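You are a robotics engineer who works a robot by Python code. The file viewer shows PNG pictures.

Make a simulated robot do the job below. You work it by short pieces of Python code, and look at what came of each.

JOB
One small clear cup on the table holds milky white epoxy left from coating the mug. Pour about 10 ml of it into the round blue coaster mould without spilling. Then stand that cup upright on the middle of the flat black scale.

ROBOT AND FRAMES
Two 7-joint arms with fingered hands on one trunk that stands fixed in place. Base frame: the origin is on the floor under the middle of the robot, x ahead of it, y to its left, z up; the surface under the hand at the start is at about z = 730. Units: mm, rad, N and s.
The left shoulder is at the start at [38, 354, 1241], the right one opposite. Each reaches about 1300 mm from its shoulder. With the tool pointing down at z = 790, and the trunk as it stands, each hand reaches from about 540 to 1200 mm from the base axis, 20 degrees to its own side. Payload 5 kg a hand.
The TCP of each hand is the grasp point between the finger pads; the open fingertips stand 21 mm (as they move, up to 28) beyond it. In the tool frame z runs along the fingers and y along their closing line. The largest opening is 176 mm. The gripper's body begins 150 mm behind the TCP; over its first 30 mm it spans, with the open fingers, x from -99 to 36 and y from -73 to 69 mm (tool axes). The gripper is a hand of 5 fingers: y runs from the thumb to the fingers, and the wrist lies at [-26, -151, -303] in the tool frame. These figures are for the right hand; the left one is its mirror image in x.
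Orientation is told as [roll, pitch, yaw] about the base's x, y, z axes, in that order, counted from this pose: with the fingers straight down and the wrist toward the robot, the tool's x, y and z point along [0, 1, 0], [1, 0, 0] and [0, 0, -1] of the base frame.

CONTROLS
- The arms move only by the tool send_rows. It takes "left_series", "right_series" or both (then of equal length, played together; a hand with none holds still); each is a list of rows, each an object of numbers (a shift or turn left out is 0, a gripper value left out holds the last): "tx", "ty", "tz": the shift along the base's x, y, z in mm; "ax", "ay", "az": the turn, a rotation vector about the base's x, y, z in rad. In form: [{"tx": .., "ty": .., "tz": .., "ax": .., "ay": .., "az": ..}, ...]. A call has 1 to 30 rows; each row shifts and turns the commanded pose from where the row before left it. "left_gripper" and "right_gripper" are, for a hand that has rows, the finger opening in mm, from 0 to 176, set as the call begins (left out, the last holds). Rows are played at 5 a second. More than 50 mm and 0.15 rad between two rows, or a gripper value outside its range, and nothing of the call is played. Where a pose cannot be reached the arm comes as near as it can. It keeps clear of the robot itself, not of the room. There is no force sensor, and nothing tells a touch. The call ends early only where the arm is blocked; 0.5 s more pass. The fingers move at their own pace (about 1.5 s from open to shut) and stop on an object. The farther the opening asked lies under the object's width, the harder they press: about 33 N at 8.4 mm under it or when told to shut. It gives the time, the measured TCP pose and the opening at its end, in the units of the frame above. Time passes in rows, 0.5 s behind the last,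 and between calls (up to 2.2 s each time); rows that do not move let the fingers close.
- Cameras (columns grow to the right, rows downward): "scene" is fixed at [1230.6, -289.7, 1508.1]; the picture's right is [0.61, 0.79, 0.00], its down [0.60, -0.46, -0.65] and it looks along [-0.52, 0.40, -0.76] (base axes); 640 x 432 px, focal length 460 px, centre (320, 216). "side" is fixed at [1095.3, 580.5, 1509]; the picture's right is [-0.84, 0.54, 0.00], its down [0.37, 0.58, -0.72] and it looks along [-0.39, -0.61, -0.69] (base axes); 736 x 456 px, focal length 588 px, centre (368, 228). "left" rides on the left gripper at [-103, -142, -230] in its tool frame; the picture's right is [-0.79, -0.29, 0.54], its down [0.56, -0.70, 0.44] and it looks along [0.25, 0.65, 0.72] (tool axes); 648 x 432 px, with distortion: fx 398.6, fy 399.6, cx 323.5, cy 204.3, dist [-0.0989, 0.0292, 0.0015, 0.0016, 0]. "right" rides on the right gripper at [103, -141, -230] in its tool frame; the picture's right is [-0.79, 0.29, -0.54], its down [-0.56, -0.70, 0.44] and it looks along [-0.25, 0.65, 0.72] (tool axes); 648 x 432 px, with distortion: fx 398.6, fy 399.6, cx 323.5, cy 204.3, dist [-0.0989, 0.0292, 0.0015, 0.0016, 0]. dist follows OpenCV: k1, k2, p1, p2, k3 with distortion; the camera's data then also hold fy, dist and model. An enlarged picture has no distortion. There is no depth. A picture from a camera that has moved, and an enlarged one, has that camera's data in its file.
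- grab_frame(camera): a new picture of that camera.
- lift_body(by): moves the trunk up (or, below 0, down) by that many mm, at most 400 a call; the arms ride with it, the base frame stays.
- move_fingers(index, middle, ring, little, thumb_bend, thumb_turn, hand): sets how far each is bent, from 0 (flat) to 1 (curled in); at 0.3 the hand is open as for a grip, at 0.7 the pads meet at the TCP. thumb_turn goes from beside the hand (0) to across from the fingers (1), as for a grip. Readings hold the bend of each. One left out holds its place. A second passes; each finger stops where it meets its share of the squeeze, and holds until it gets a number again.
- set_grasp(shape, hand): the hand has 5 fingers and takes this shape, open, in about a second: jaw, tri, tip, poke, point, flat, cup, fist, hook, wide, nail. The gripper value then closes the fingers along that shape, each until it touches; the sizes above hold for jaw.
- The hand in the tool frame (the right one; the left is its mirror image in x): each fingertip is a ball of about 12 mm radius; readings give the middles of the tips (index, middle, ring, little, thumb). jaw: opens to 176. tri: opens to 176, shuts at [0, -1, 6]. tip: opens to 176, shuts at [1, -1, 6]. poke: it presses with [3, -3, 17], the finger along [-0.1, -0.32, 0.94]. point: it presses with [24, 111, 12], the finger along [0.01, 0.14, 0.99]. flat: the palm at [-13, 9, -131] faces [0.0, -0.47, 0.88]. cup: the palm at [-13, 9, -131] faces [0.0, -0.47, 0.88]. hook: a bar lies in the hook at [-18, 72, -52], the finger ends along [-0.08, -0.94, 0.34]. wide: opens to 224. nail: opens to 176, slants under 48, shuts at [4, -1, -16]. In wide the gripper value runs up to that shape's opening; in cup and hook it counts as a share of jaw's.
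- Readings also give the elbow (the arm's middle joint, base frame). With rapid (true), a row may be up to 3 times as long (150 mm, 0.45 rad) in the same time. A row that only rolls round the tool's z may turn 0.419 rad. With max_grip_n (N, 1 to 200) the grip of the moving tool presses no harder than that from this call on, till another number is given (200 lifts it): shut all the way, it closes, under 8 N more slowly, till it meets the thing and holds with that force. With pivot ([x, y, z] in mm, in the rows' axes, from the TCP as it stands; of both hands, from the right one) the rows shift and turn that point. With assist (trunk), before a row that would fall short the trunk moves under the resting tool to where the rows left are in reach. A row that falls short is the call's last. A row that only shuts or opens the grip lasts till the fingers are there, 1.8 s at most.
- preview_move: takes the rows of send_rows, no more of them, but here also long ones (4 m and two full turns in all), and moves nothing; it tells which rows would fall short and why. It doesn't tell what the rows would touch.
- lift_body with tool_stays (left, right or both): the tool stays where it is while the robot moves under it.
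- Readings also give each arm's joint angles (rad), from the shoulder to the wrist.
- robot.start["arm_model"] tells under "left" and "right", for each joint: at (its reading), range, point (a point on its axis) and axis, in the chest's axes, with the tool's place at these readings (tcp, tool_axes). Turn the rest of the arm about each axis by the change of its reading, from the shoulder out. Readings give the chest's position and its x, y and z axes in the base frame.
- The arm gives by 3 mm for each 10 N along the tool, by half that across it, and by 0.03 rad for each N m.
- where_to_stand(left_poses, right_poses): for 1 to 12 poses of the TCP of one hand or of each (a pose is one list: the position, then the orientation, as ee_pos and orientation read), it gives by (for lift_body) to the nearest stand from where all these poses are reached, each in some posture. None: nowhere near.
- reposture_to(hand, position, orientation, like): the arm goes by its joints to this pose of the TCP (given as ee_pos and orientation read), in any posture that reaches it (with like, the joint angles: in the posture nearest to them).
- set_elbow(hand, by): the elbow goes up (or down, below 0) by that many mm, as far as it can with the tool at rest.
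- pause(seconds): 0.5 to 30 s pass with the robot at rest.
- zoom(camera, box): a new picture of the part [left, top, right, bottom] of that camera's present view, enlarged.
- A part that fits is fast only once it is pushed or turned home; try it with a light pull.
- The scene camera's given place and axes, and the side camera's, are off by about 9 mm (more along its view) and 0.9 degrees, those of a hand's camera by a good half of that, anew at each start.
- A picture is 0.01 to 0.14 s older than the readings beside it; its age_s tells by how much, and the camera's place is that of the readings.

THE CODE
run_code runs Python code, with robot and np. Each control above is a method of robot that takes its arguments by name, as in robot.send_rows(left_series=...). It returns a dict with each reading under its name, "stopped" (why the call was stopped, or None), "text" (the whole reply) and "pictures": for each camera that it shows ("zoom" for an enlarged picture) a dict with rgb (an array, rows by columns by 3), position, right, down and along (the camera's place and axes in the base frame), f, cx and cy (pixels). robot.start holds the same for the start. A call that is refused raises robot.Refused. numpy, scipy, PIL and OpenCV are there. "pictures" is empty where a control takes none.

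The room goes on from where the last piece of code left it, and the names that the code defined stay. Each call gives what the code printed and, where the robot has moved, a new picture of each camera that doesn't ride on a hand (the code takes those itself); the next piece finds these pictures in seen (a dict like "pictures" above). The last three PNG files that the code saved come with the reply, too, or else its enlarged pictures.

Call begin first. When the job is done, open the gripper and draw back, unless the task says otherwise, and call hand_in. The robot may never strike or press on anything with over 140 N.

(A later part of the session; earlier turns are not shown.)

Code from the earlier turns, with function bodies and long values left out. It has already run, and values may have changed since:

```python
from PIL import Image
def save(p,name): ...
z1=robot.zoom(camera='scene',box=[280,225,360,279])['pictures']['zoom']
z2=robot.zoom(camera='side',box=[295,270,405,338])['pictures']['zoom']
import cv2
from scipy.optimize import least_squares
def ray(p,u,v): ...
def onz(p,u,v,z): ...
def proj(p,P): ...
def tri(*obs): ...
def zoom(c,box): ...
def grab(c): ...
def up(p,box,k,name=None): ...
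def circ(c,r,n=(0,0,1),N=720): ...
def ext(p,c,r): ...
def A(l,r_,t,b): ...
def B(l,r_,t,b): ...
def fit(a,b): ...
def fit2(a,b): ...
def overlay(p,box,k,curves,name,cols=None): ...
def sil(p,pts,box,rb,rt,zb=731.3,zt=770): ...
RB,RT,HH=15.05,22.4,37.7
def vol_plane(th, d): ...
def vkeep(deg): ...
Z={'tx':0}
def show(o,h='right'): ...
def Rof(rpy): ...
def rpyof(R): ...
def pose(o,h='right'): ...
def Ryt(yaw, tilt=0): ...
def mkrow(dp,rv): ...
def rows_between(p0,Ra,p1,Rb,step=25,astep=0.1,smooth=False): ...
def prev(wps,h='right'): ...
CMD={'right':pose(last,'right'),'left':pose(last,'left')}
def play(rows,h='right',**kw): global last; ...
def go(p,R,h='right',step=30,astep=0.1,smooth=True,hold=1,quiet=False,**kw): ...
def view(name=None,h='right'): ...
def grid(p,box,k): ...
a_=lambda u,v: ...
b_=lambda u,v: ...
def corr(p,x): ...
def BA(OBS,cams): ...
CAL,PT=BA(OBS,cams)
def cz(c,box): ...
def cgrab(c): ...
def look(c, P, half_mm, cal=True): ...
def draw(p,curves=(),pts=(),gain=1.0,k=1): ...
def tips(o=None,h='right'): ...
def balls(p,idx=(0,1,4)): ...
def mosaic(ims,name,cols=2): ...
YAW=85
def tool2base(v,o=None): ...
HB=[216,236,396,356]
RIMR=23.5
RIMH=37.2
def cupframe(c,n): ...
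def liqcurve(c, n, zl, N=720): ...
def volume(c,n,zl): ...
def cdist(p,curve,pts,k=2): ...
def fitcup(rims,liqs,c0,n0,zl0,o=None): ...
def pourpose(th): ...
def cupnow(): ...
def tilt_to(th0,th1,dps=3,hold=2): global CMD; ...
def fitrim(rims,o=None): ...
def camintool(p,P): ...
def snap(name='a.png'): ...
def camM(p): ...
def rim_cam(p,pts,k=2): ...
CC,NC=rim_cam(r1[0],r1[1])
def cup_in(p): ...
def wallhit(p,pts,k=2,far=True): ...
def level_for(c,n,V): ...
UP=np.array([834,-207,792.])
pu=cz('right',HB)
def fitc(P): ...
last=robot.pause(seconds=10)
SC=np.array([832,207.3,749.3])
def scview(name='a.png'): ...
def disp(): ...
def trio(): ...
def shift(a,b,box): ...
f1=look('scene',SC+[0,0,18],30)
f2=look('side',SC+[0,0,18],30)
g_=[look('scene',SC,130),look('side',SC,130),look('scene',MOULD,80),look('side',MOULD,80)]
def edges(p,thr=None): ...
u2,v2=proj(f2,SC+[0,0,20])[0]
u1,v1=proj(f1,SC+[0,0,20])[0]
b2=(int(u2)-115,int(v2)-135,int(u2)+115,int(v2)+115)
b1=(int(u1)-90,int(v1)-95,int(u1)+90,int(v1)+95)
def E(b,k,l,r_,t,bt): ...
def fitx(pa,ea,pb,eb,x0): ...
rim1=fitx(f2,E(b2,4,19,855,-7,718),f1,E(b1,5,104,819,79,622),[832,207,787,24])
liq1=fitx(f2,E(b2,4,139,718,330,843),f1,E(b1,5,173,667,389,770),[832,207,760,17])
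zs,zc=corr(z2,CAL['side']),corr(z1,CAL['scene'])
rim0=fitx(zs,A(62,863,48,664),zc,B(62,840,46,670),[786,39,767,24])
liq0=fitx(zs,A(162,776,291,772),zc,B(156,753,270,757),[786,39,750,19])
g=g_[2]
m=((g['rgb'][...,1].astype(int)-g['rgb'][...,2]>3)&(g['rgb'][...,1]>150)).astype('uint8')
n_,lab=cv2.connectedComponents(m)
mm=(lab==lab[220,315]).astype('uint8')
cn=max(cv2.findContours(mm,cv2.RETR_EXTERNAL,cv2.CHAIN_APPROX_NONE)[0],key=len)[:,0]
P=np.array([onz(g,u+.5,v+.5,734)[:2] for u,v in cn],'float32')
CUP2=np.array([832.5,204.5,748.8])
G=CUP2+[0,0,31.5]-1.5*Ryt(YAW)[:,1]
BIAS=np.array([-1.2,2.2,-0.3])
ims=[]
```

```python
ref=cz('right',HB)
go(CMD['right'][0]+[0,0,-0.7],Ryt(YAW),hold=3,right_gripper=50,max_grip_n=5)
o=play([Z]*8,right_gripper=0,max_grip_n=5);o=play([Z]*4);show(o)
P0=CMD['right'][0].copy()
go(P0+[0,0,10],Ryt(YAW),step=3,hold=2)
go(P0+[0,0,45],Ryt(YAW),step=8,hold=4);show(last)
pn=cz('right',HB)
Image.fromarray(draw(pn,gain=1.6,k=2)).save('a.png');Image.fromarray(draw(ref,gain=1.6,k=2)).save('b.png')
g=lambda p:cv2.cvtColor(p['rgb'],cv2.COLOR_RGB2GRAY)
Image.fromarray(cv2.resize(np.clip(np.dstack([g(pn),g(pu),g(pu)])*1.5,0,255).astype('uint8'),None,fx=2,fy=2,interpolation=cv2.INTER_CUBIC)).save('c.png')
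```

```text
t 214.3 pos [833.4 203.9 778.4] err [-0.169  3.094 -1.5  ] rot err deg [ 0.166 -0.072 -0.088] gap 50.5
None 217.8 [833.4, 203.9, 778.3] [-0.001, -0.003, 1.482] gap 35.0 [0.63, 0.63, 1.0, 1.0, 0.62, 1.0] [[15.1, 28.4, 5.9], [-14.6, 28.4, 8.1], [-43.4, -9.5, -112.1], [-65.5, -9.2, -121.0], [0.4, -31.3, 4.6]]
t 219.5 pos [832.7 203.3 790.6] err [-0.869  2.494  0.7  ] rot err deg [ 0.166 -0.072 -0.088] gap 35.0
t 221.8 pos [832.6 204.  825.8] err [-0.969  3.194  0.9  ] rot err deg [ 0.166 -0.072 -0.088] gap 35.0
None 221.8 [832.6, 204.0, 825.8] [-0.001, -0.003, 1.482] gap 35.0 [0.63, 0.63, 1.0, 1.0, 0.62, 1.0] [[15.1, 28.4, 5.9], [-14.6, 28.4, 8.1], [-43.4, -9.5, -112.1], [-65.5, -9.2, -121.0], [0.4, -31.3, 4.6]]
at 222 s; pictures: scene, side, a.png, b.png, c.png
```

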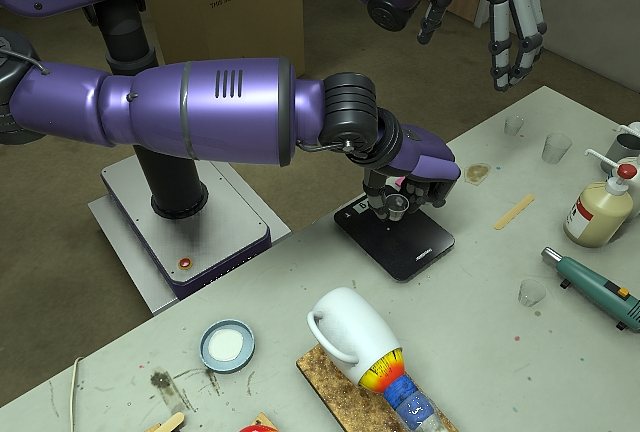

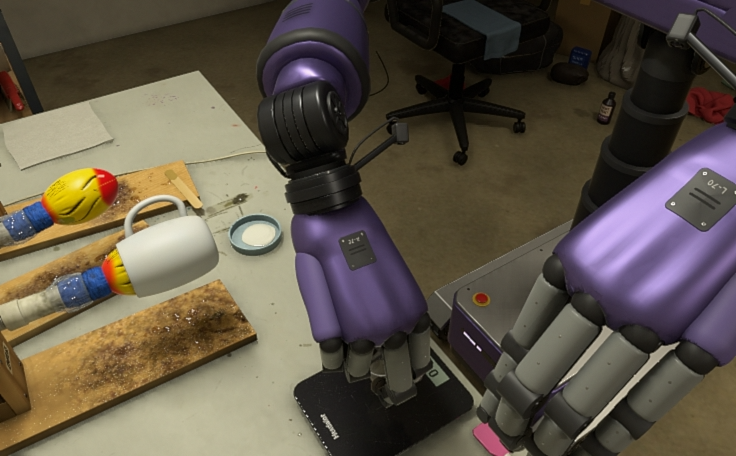

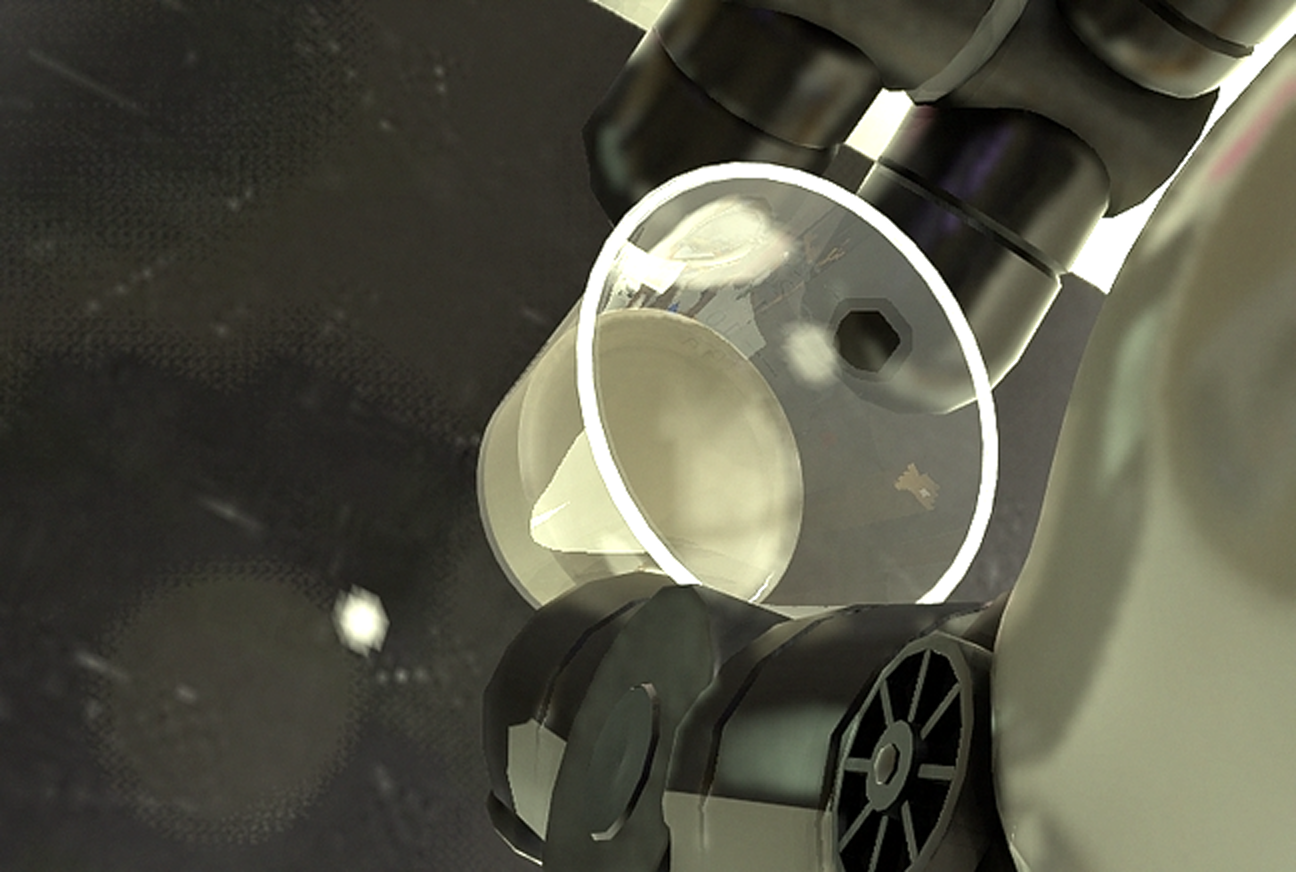

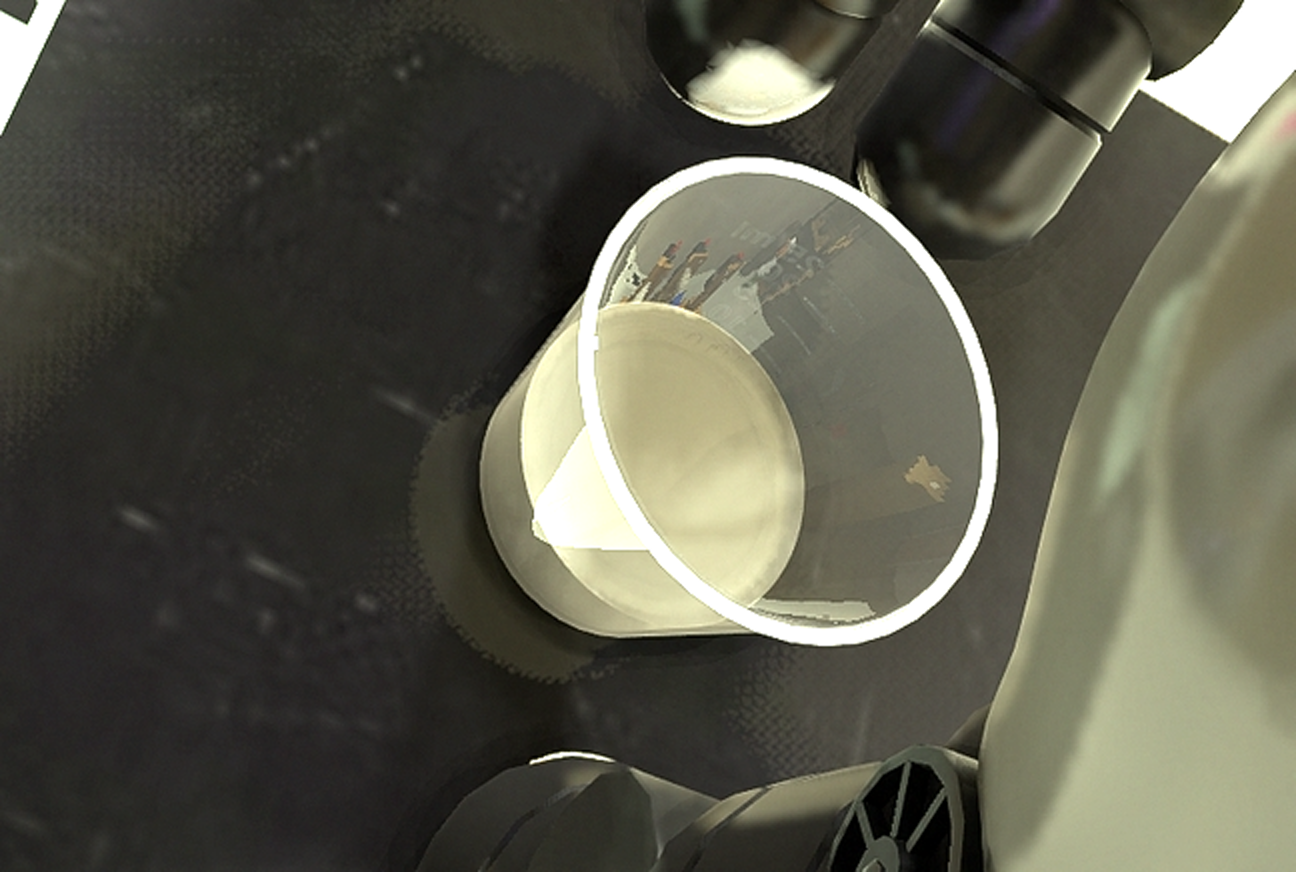

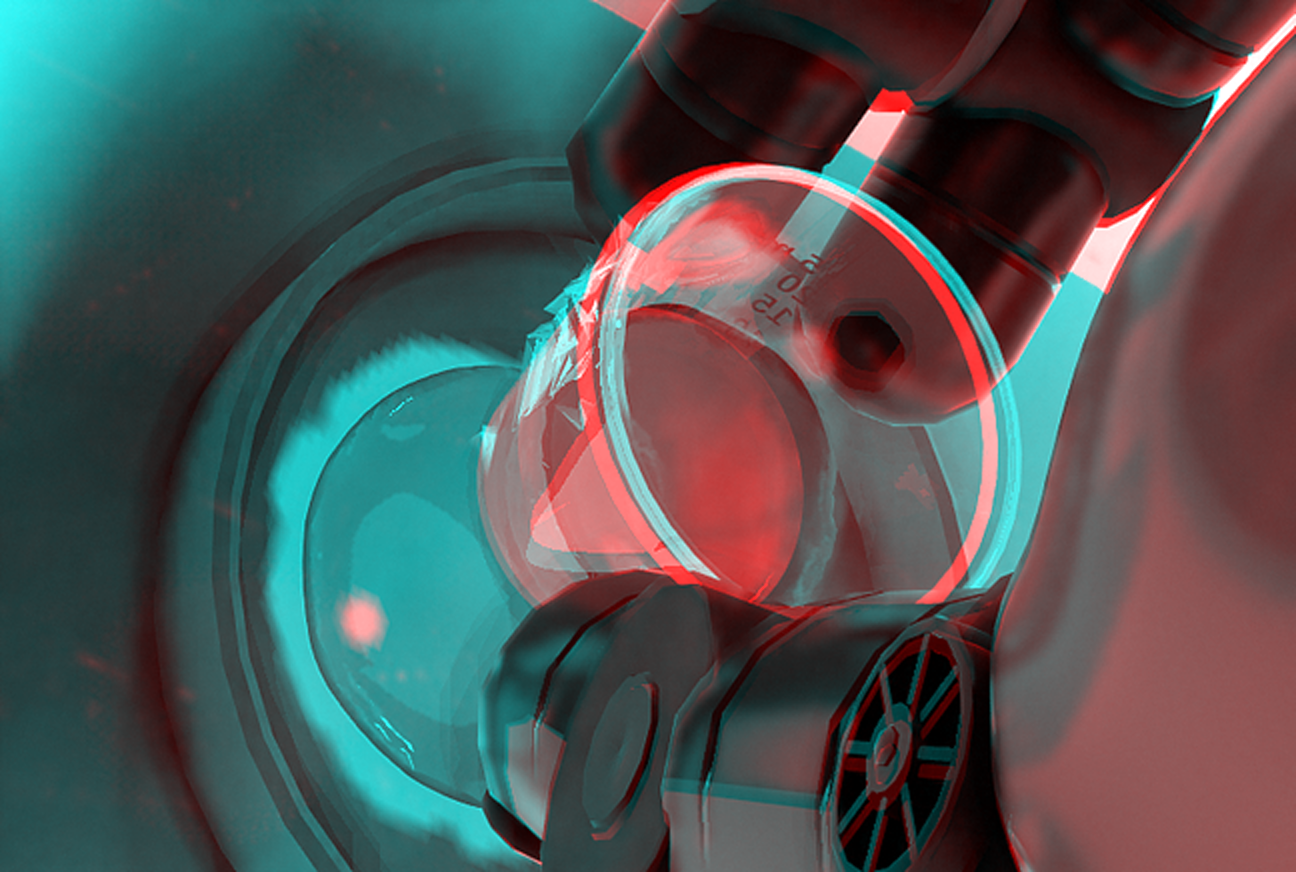

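```python
CT=np.array([1.5,1.5,-7.0]);NT=np.array([0.0,0.01,-1.0]);LT=CT+np.array([23.5,0,0])
BIAS=np.array([-1,1.5,-0.3])
go([785,110,825],Ryt(YAW),step=16,hold=0)
go([787,-200,815],Ryt(YAW),step=18,hold=1)
p,R=pourpose(25);go(p,R,step=8,astep=0.05,hold=2);TH=25
tilt_to(TH,50,dps=6,hold=4);TH=50
q=snap()
```

```text
t 224.5 pos [783.6 113.3 825.5] err [-1.4  3.3  0.5] rot err deg [ 0.134  0.218 -0.145] gap 35.0
t 230.0 pos [ 785.1 -196.6  815.2] err [-1.9  3.4  0.2] rot err deg [ 0.134  0.218 -0.145] gap 35.0
t 233.3 pos [ 856.7 -206.   791.9] err [-0.526  3.155 -0.621] rot err deg [0.193 0.232 0.085] gap 35.0
t 238.4 lip [ 831.469 -203.353  776.74 ] cup tilt 50.3 gap 35.0
at 239 s; pictures: scene, side, a.png, b.png
```

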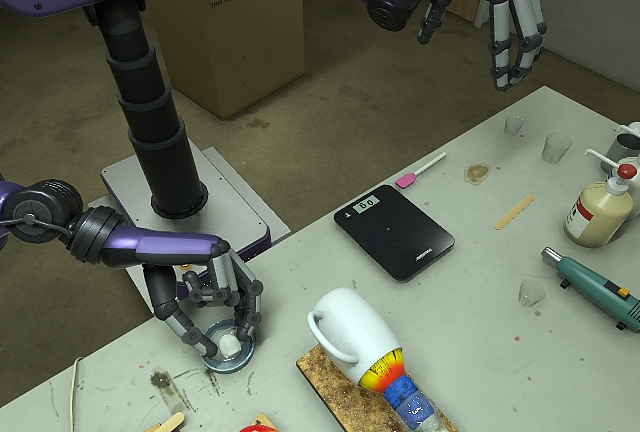

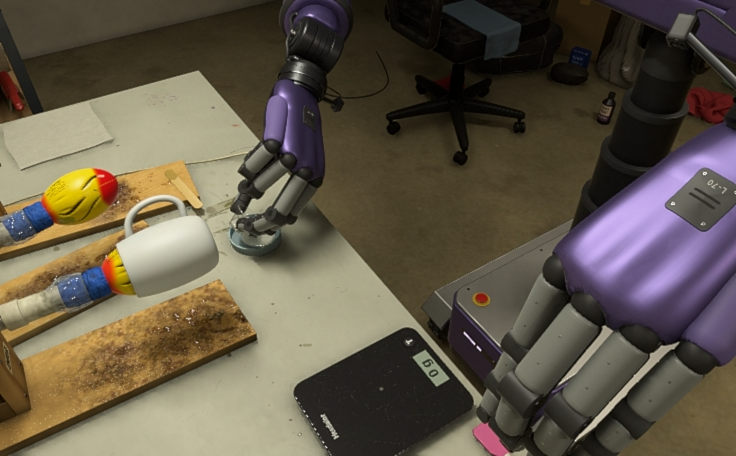

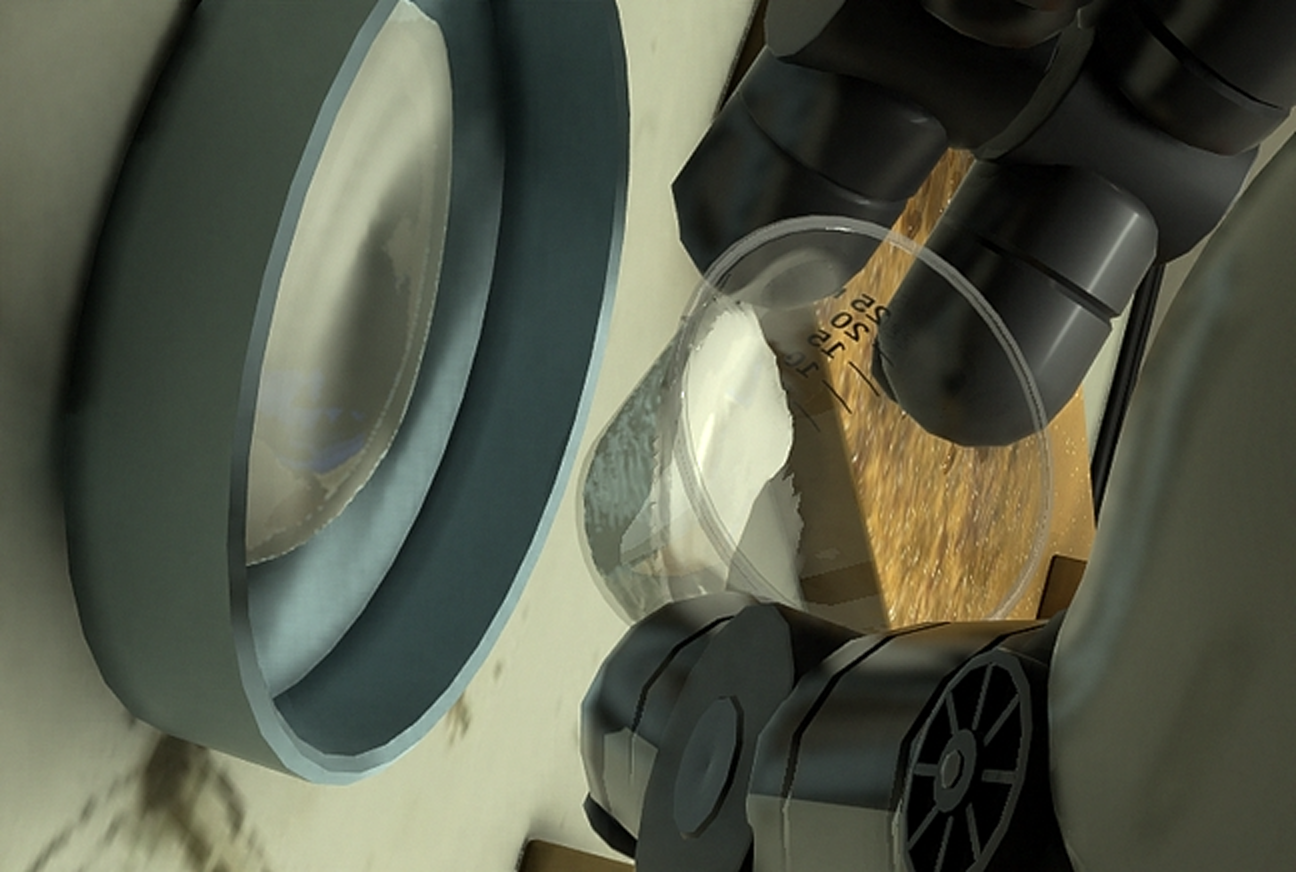

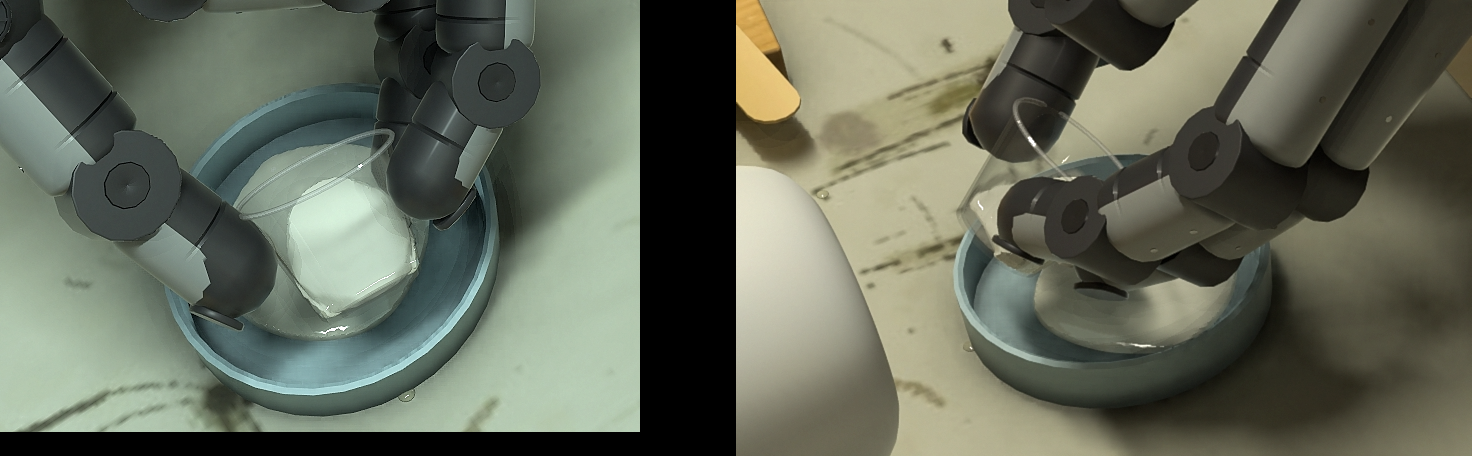

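```python
tilt_to(TH,58,dps=4,hold=1);TH=58
tilt_to(TH,64,dps=2.5,hold=1);TH=64
seq=[]
for i in range(6):
    seq.append(draw(cz('right',[196,226,391,356]),gain=1.4));print(last['time_s'])
    last=robot.pause(seconds=0.9)
q64=snap();mosaic(seq,'c.png')
```

```text
245.3
246.4
247.3
248.2
249.1
250.0
t 250.9 lip [ 831.382 -202.499  771.899] cup tilt 64.1 gap 35.0
at 251 s; pictures: scene, side, a.png, b.png, c.png
```

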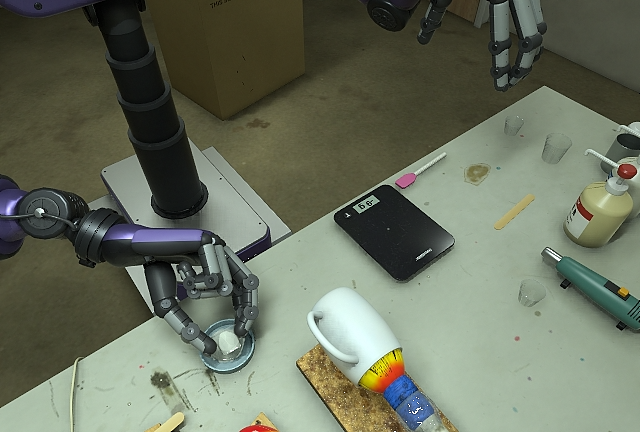

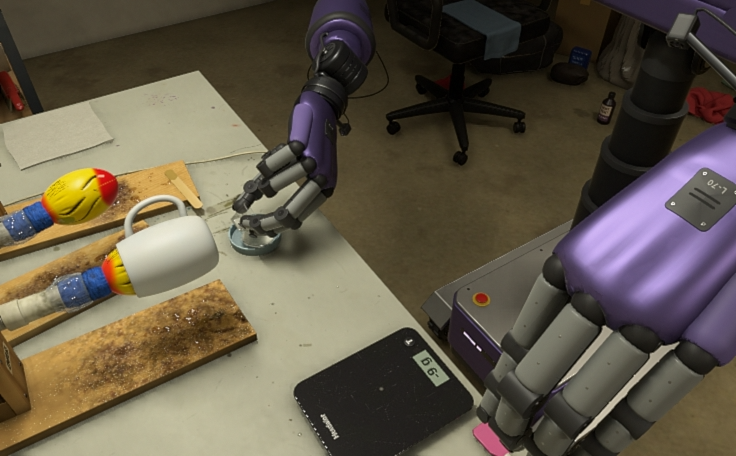

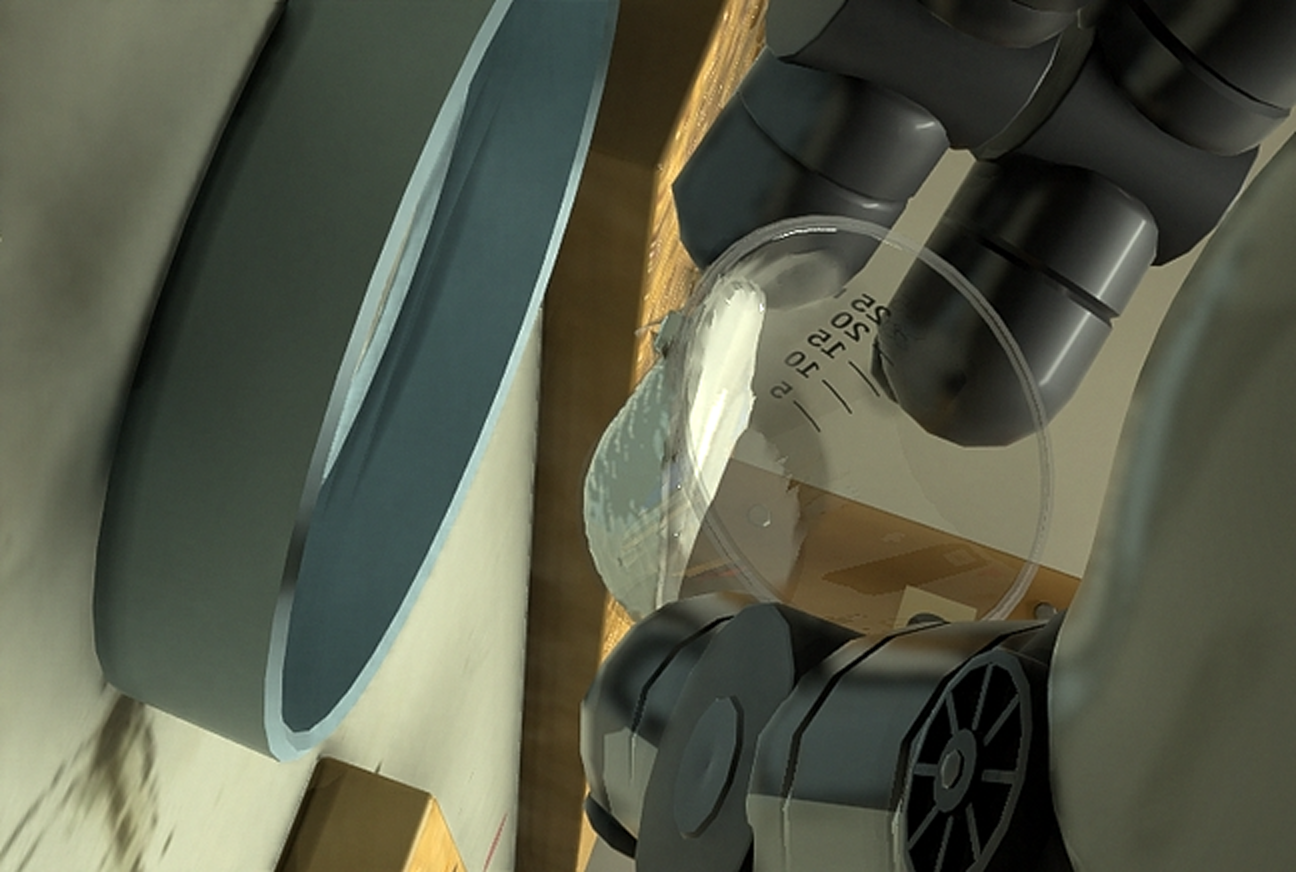

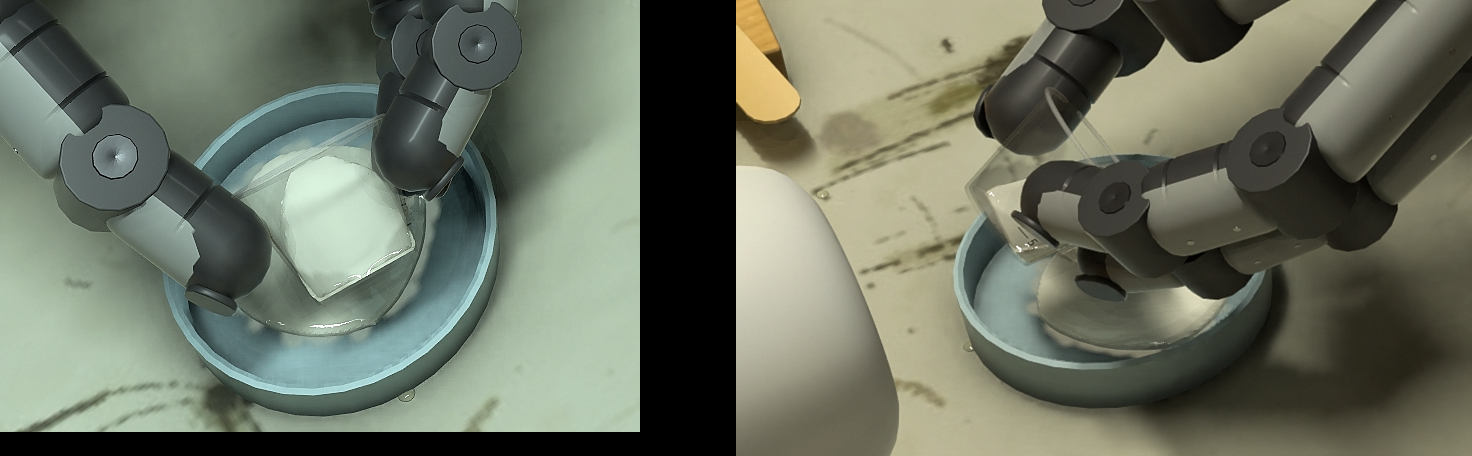

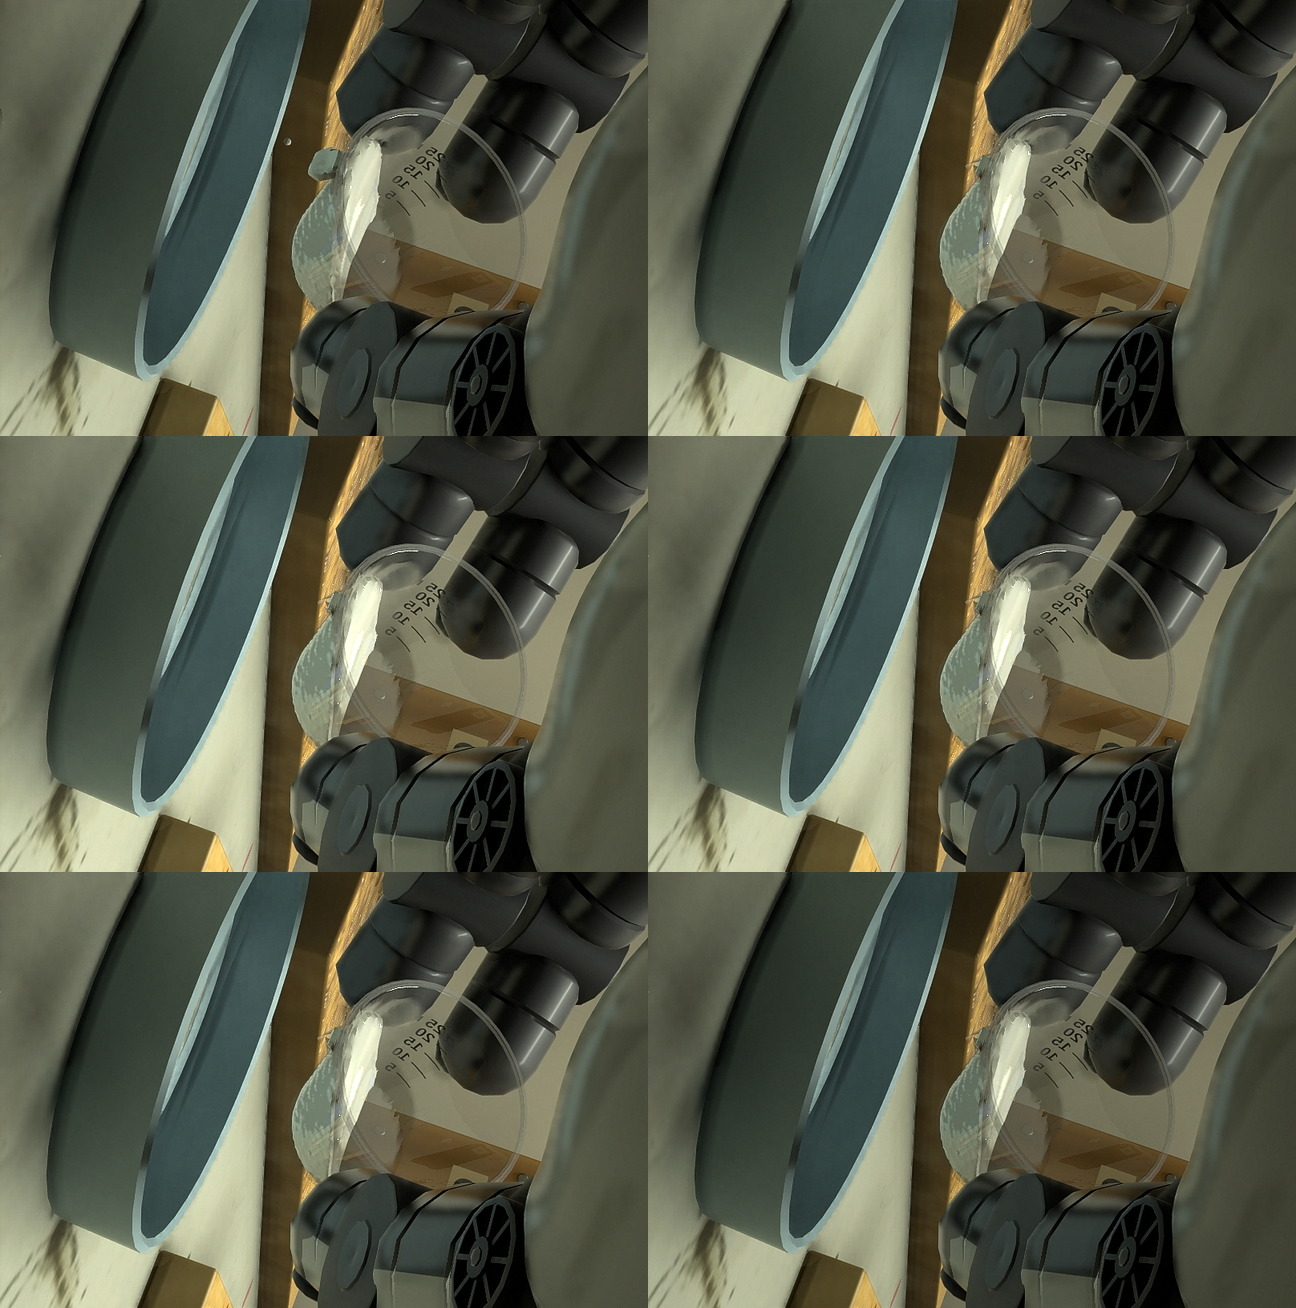

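```python
mosaic([draw(look('scene',SC,110),gain=1.3),draw(look('side',SC,110),gain=1.3),draw(grab('left')),draw(grab('right'))],'a.png')
print(last['text'])
```

```text
time_s: 250.9
left_ee_pos: [754.9, 420.4, 1037.2]
left_orientation: [0.003, 0.002, 0.0]
left_finger_gap: 175.8
left_shape: jaw
left_bend: [0.3, 0.3, 0.3, 0.3, 0.3, 0.97]
left_fingertips: [[-10.5, 99.9, 5.7], [18.6, 100.6, 6.9], [48.2, 101.0, -0.1], [75.4, 97.6, -31.8], [0.5, -101.0, 4.5]]
left_joint angles: [0.874, 0.539, -0.185, 2.04, 0.62, -2.016, 0.424]
left_elbow: [375.9, 603.5, 968.9]
right_ee_pos: [848.4, -205.7, 791.3]
right_orientation: [-1.118, -0.011, 1.484]
right_finger_gap: 35.0
right_shape: tri
right_bend: [0.63, 0.63, 1.0, 1.0, 0.62, 1.0]
right_fingertips: [[15.1, 28.4, 5.9], [-14.6, 28.4, 8.1], [-43.4, -9.5, -112.1], [-65.5, -9.2, -121.0], [0.4, -31.3, 4.6]]
right_joint angles: [0.838, 0.855, -1.19, 1.957, 0.099, -0.49, -0.295]
right_elbow: [294.5, -708.6, 995.8]
trunk travel left (down, up): [-400.0, 401.0]
chest position: [36.1, -0.3, 1243.6]
chest axes: [[0.9965, 0.0, -0.0838], [0.0, 1.0, 0.0], [0.0838, 0.0, 0.9965]]
at 251 s; pictures: a.png
```

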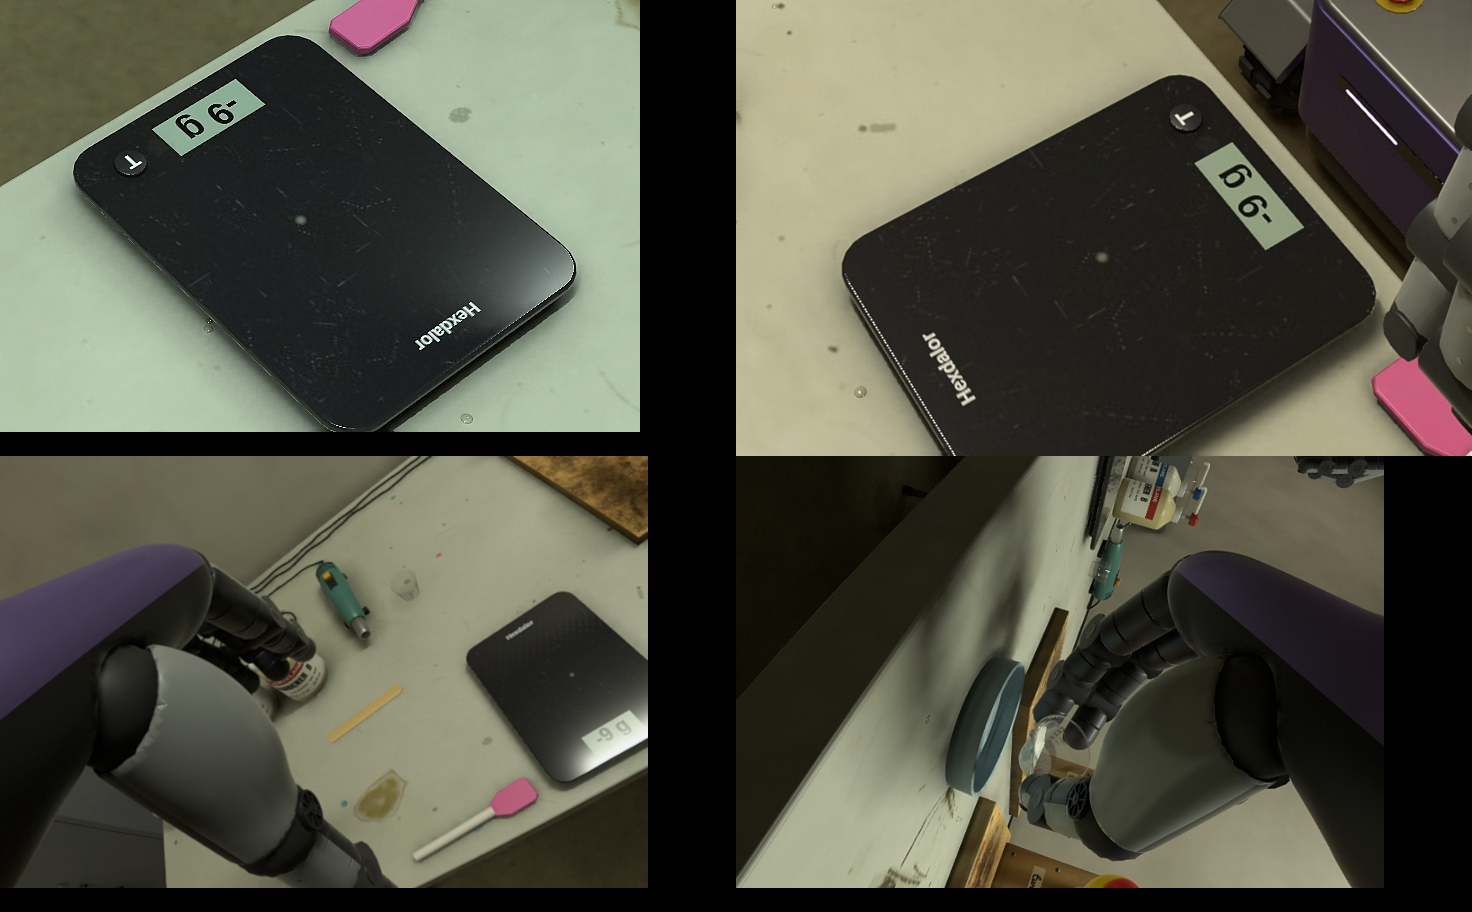

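```python
tilt_to(TH,30,dps=6,hold=10);TH=30
q=snap('c.png')
go(UP,Ryt(YAW,0),step=4,astep=0.04,hold=5)
last=robot.pause(seconds=30)
pu3=cz('right',HB);ps3=look('scene',tool2base([0,0,10]),45)
Image.fromarray(draw(pu3,gain=1.6,k=2)).save('a.png');Image.fromarray(draw(ps3,gain=1.4,k=2)).save('b.png')
```

```text
t 259.0 lip [ 830.174 -202.294  784.479] cup tilt 30.0 gap 35.0
t 264.5 pos [ 833.7 -204.8  791.9] err [-0.3  2.2 -0.1] rot err deg [ 0.093 -0.239 -0.432] gap 35.0
at 295 s; pictures: scene, side, c.png, a.png, b.png
```

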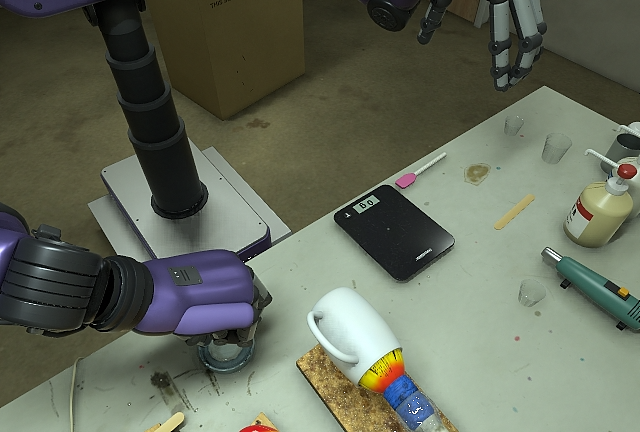

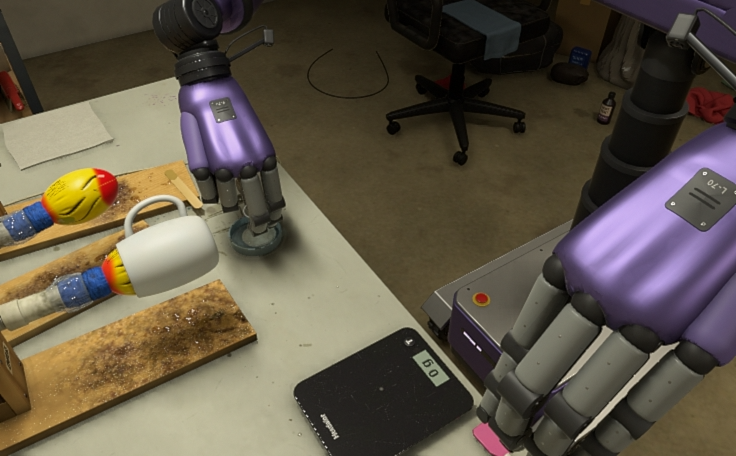

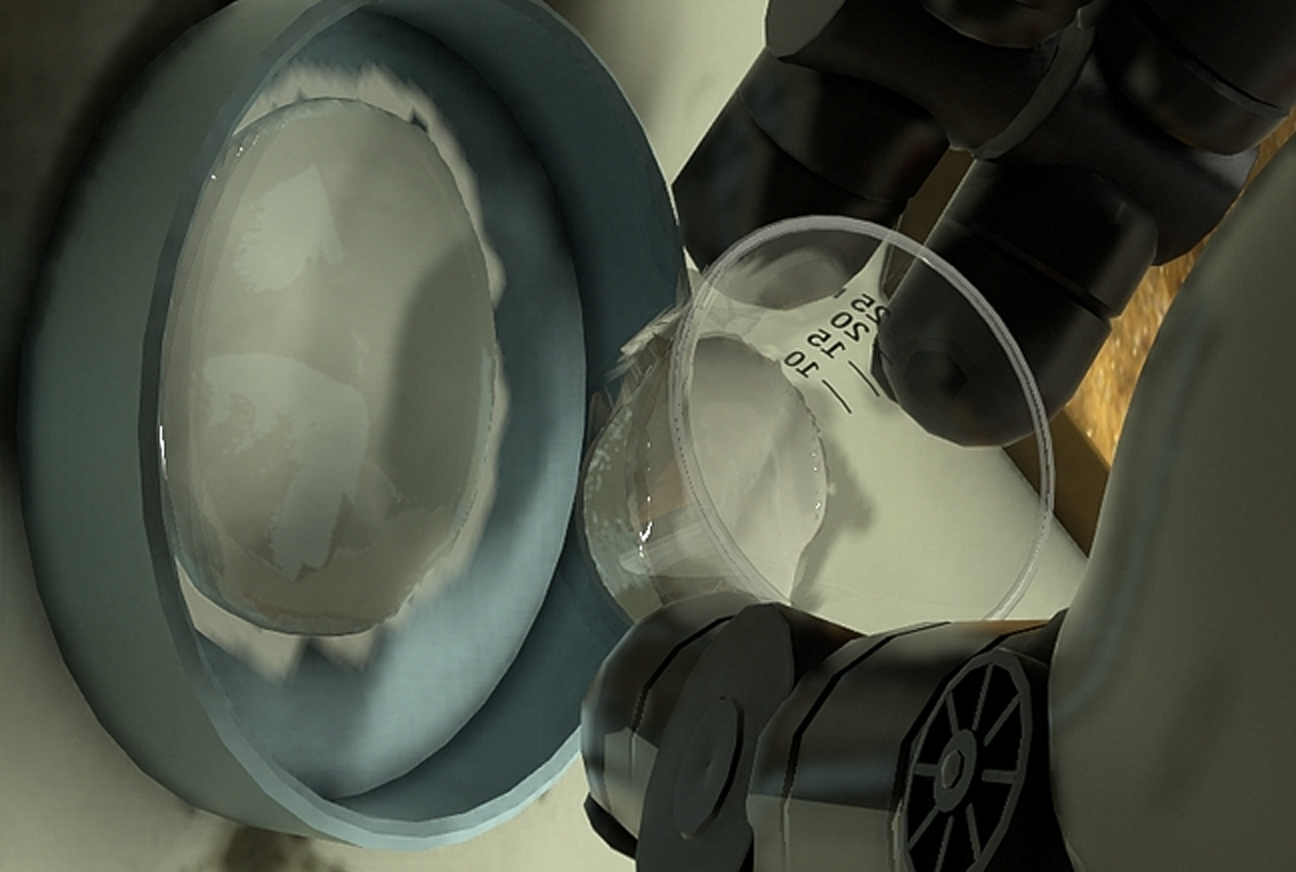

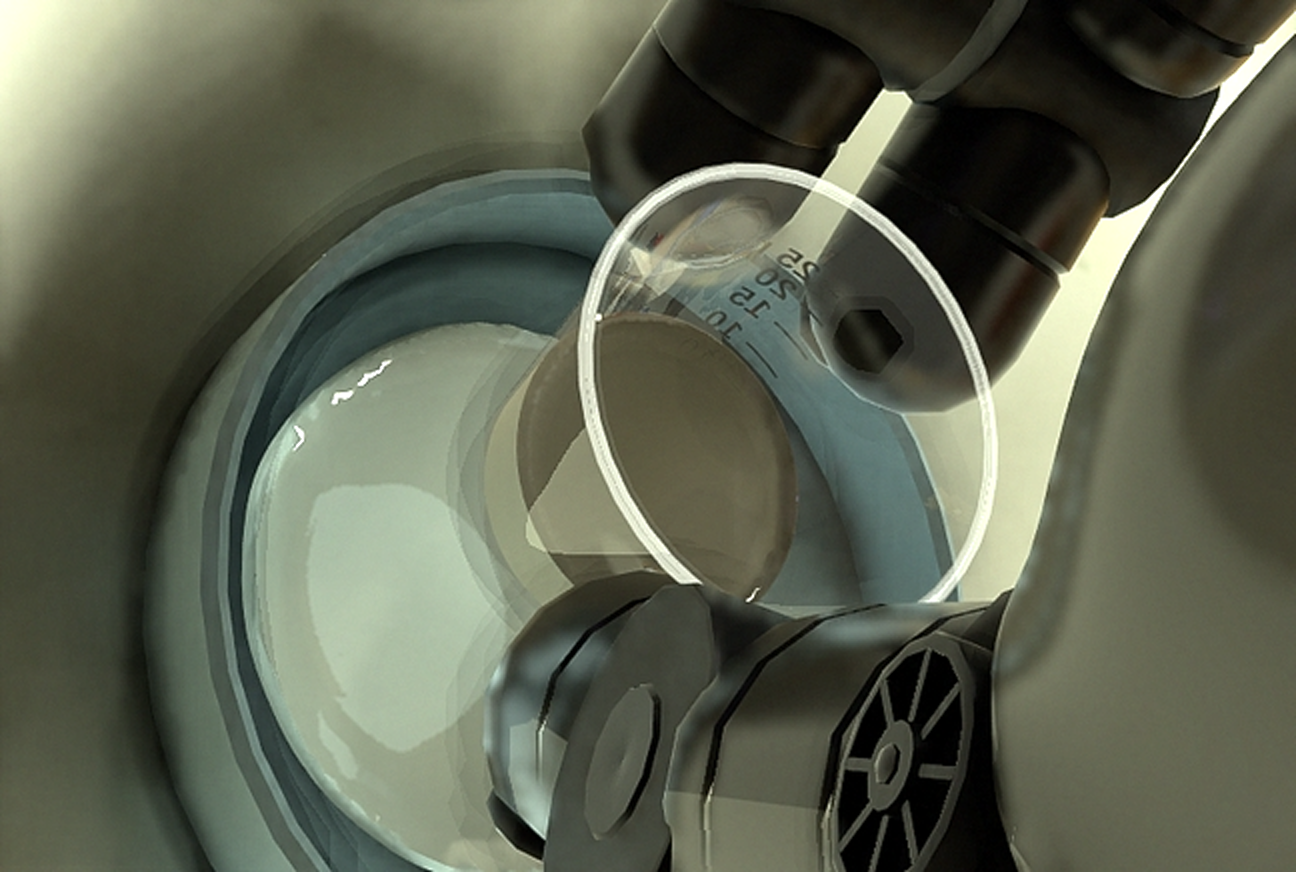

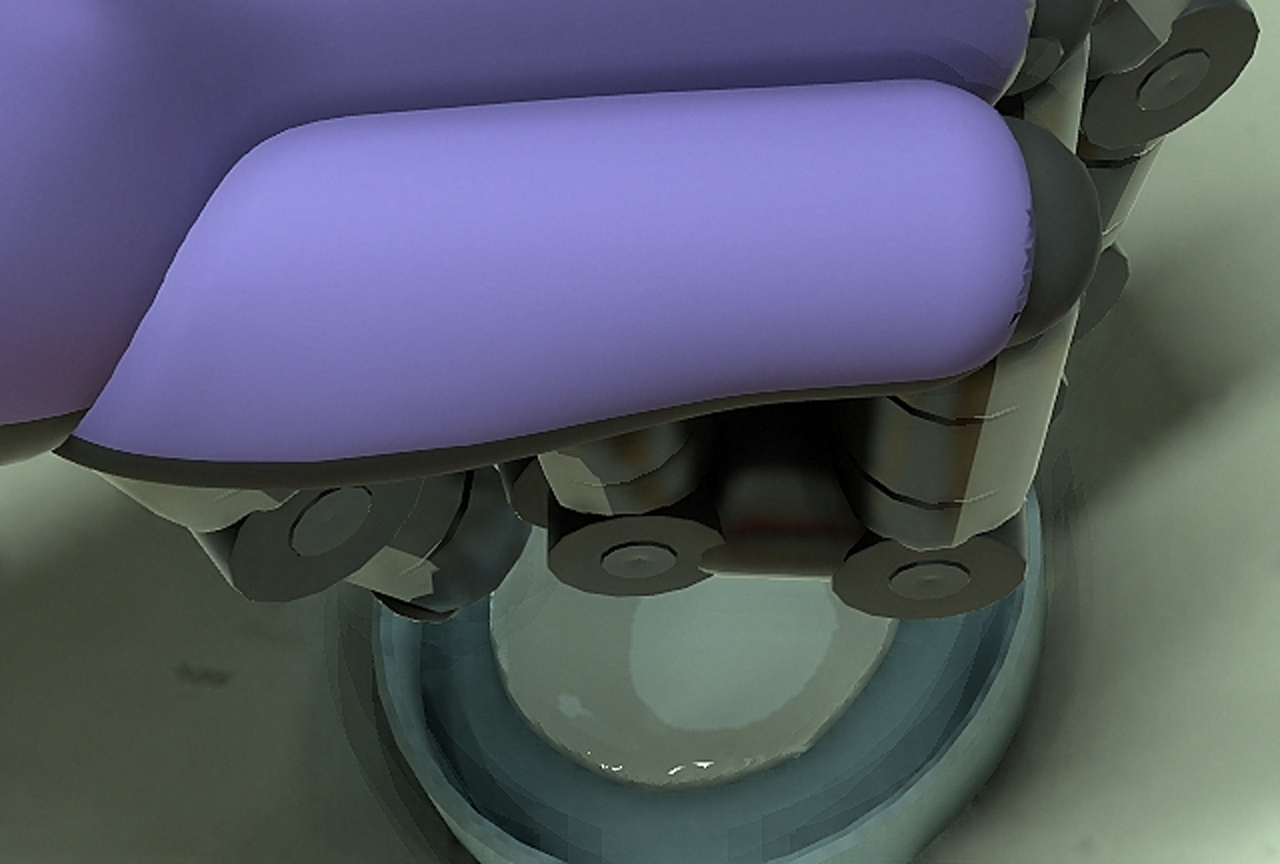

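```python
def edgepts(p,curve,sign_any=True,w=5,N=90):
    g=cv2.GaussianBlur(cv2.cvtColor(p['rgb'],cv2.COLOR_RGB2GRAY).astype('float32'),(0,0),0.7)
    return g
ran=[(750,170),(690,182),(635,220),(598,280),(585,350),(592,430),(620,495),(660,555),(690,580),(830,190),(895,238),(950,305),(982,380),(990,450),(980,530),(945,590)]
lan=[(640,308),(700,322),(755,365),(790,425),(803,490),(795,550),(770,595),(520,430),(523,490),(545,545),(570,580)]
la3=[(645,316),(700,330),(750,372),(785,430),(797,490),(788,550),(760,597),(518,440),(522,495),(545,550),(572,583)]
def fitlev(p,ra,la):
    c0=p['position']+camM(p)@CC;n=np.array([0,0,1.])
    s=least_squares(lambda x:cdist(p,circ(x,RIMR,n),ra),c0);c=s.x
    s2=least_squares(lambda x:cdist(p,circ(c-[0,0,x[0]],x[1],n),la),[25,17])
    print('depth %.2f r %.2f vol %.2f'%(*s2.x,vol_plane(0,RIMH-s2.x[0])),np.sqrt(np.mean(s.fun**2)),np.sqrt(np.mean(s2.fun**2)));return c,s2.x
for p,la_,nm in((pn,lan,'a.png'),(pu3,la3,'b.png')):
    c,x=fitlev(p,ran,la_)
    im=draw(p,[circ(c,RIMR),circ(c-[0,0,x[0]],x[1])],gain=1.5 if p is pn else 2.2,k=4)
    Image.fromarray(im[560:1300,900:2050]).save(nm)
P=np.array([onz(ps3,u/2,v/2,734) for u,v in [(491,610),(503,680),(545,740),(610,778),(680,788),(770,765),(840,710),(893,625)]]);print(fitc(P))
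```

```text
depth 25.08 r 17.21 vol 10.00 0.22524264038331218 0.085349148329418
depth 25.93 r 16.86 vol 9.28 0.2453034774211971 0.20757363963288217
(array([ 835.063, -205.056,   30.23 ]), array([ 0.17 , -0.092, -0.224, -0.045,  0.204,  0.244, -0.3  ,  0.042]))
at 295 s; pictures: a.png, b.png
```

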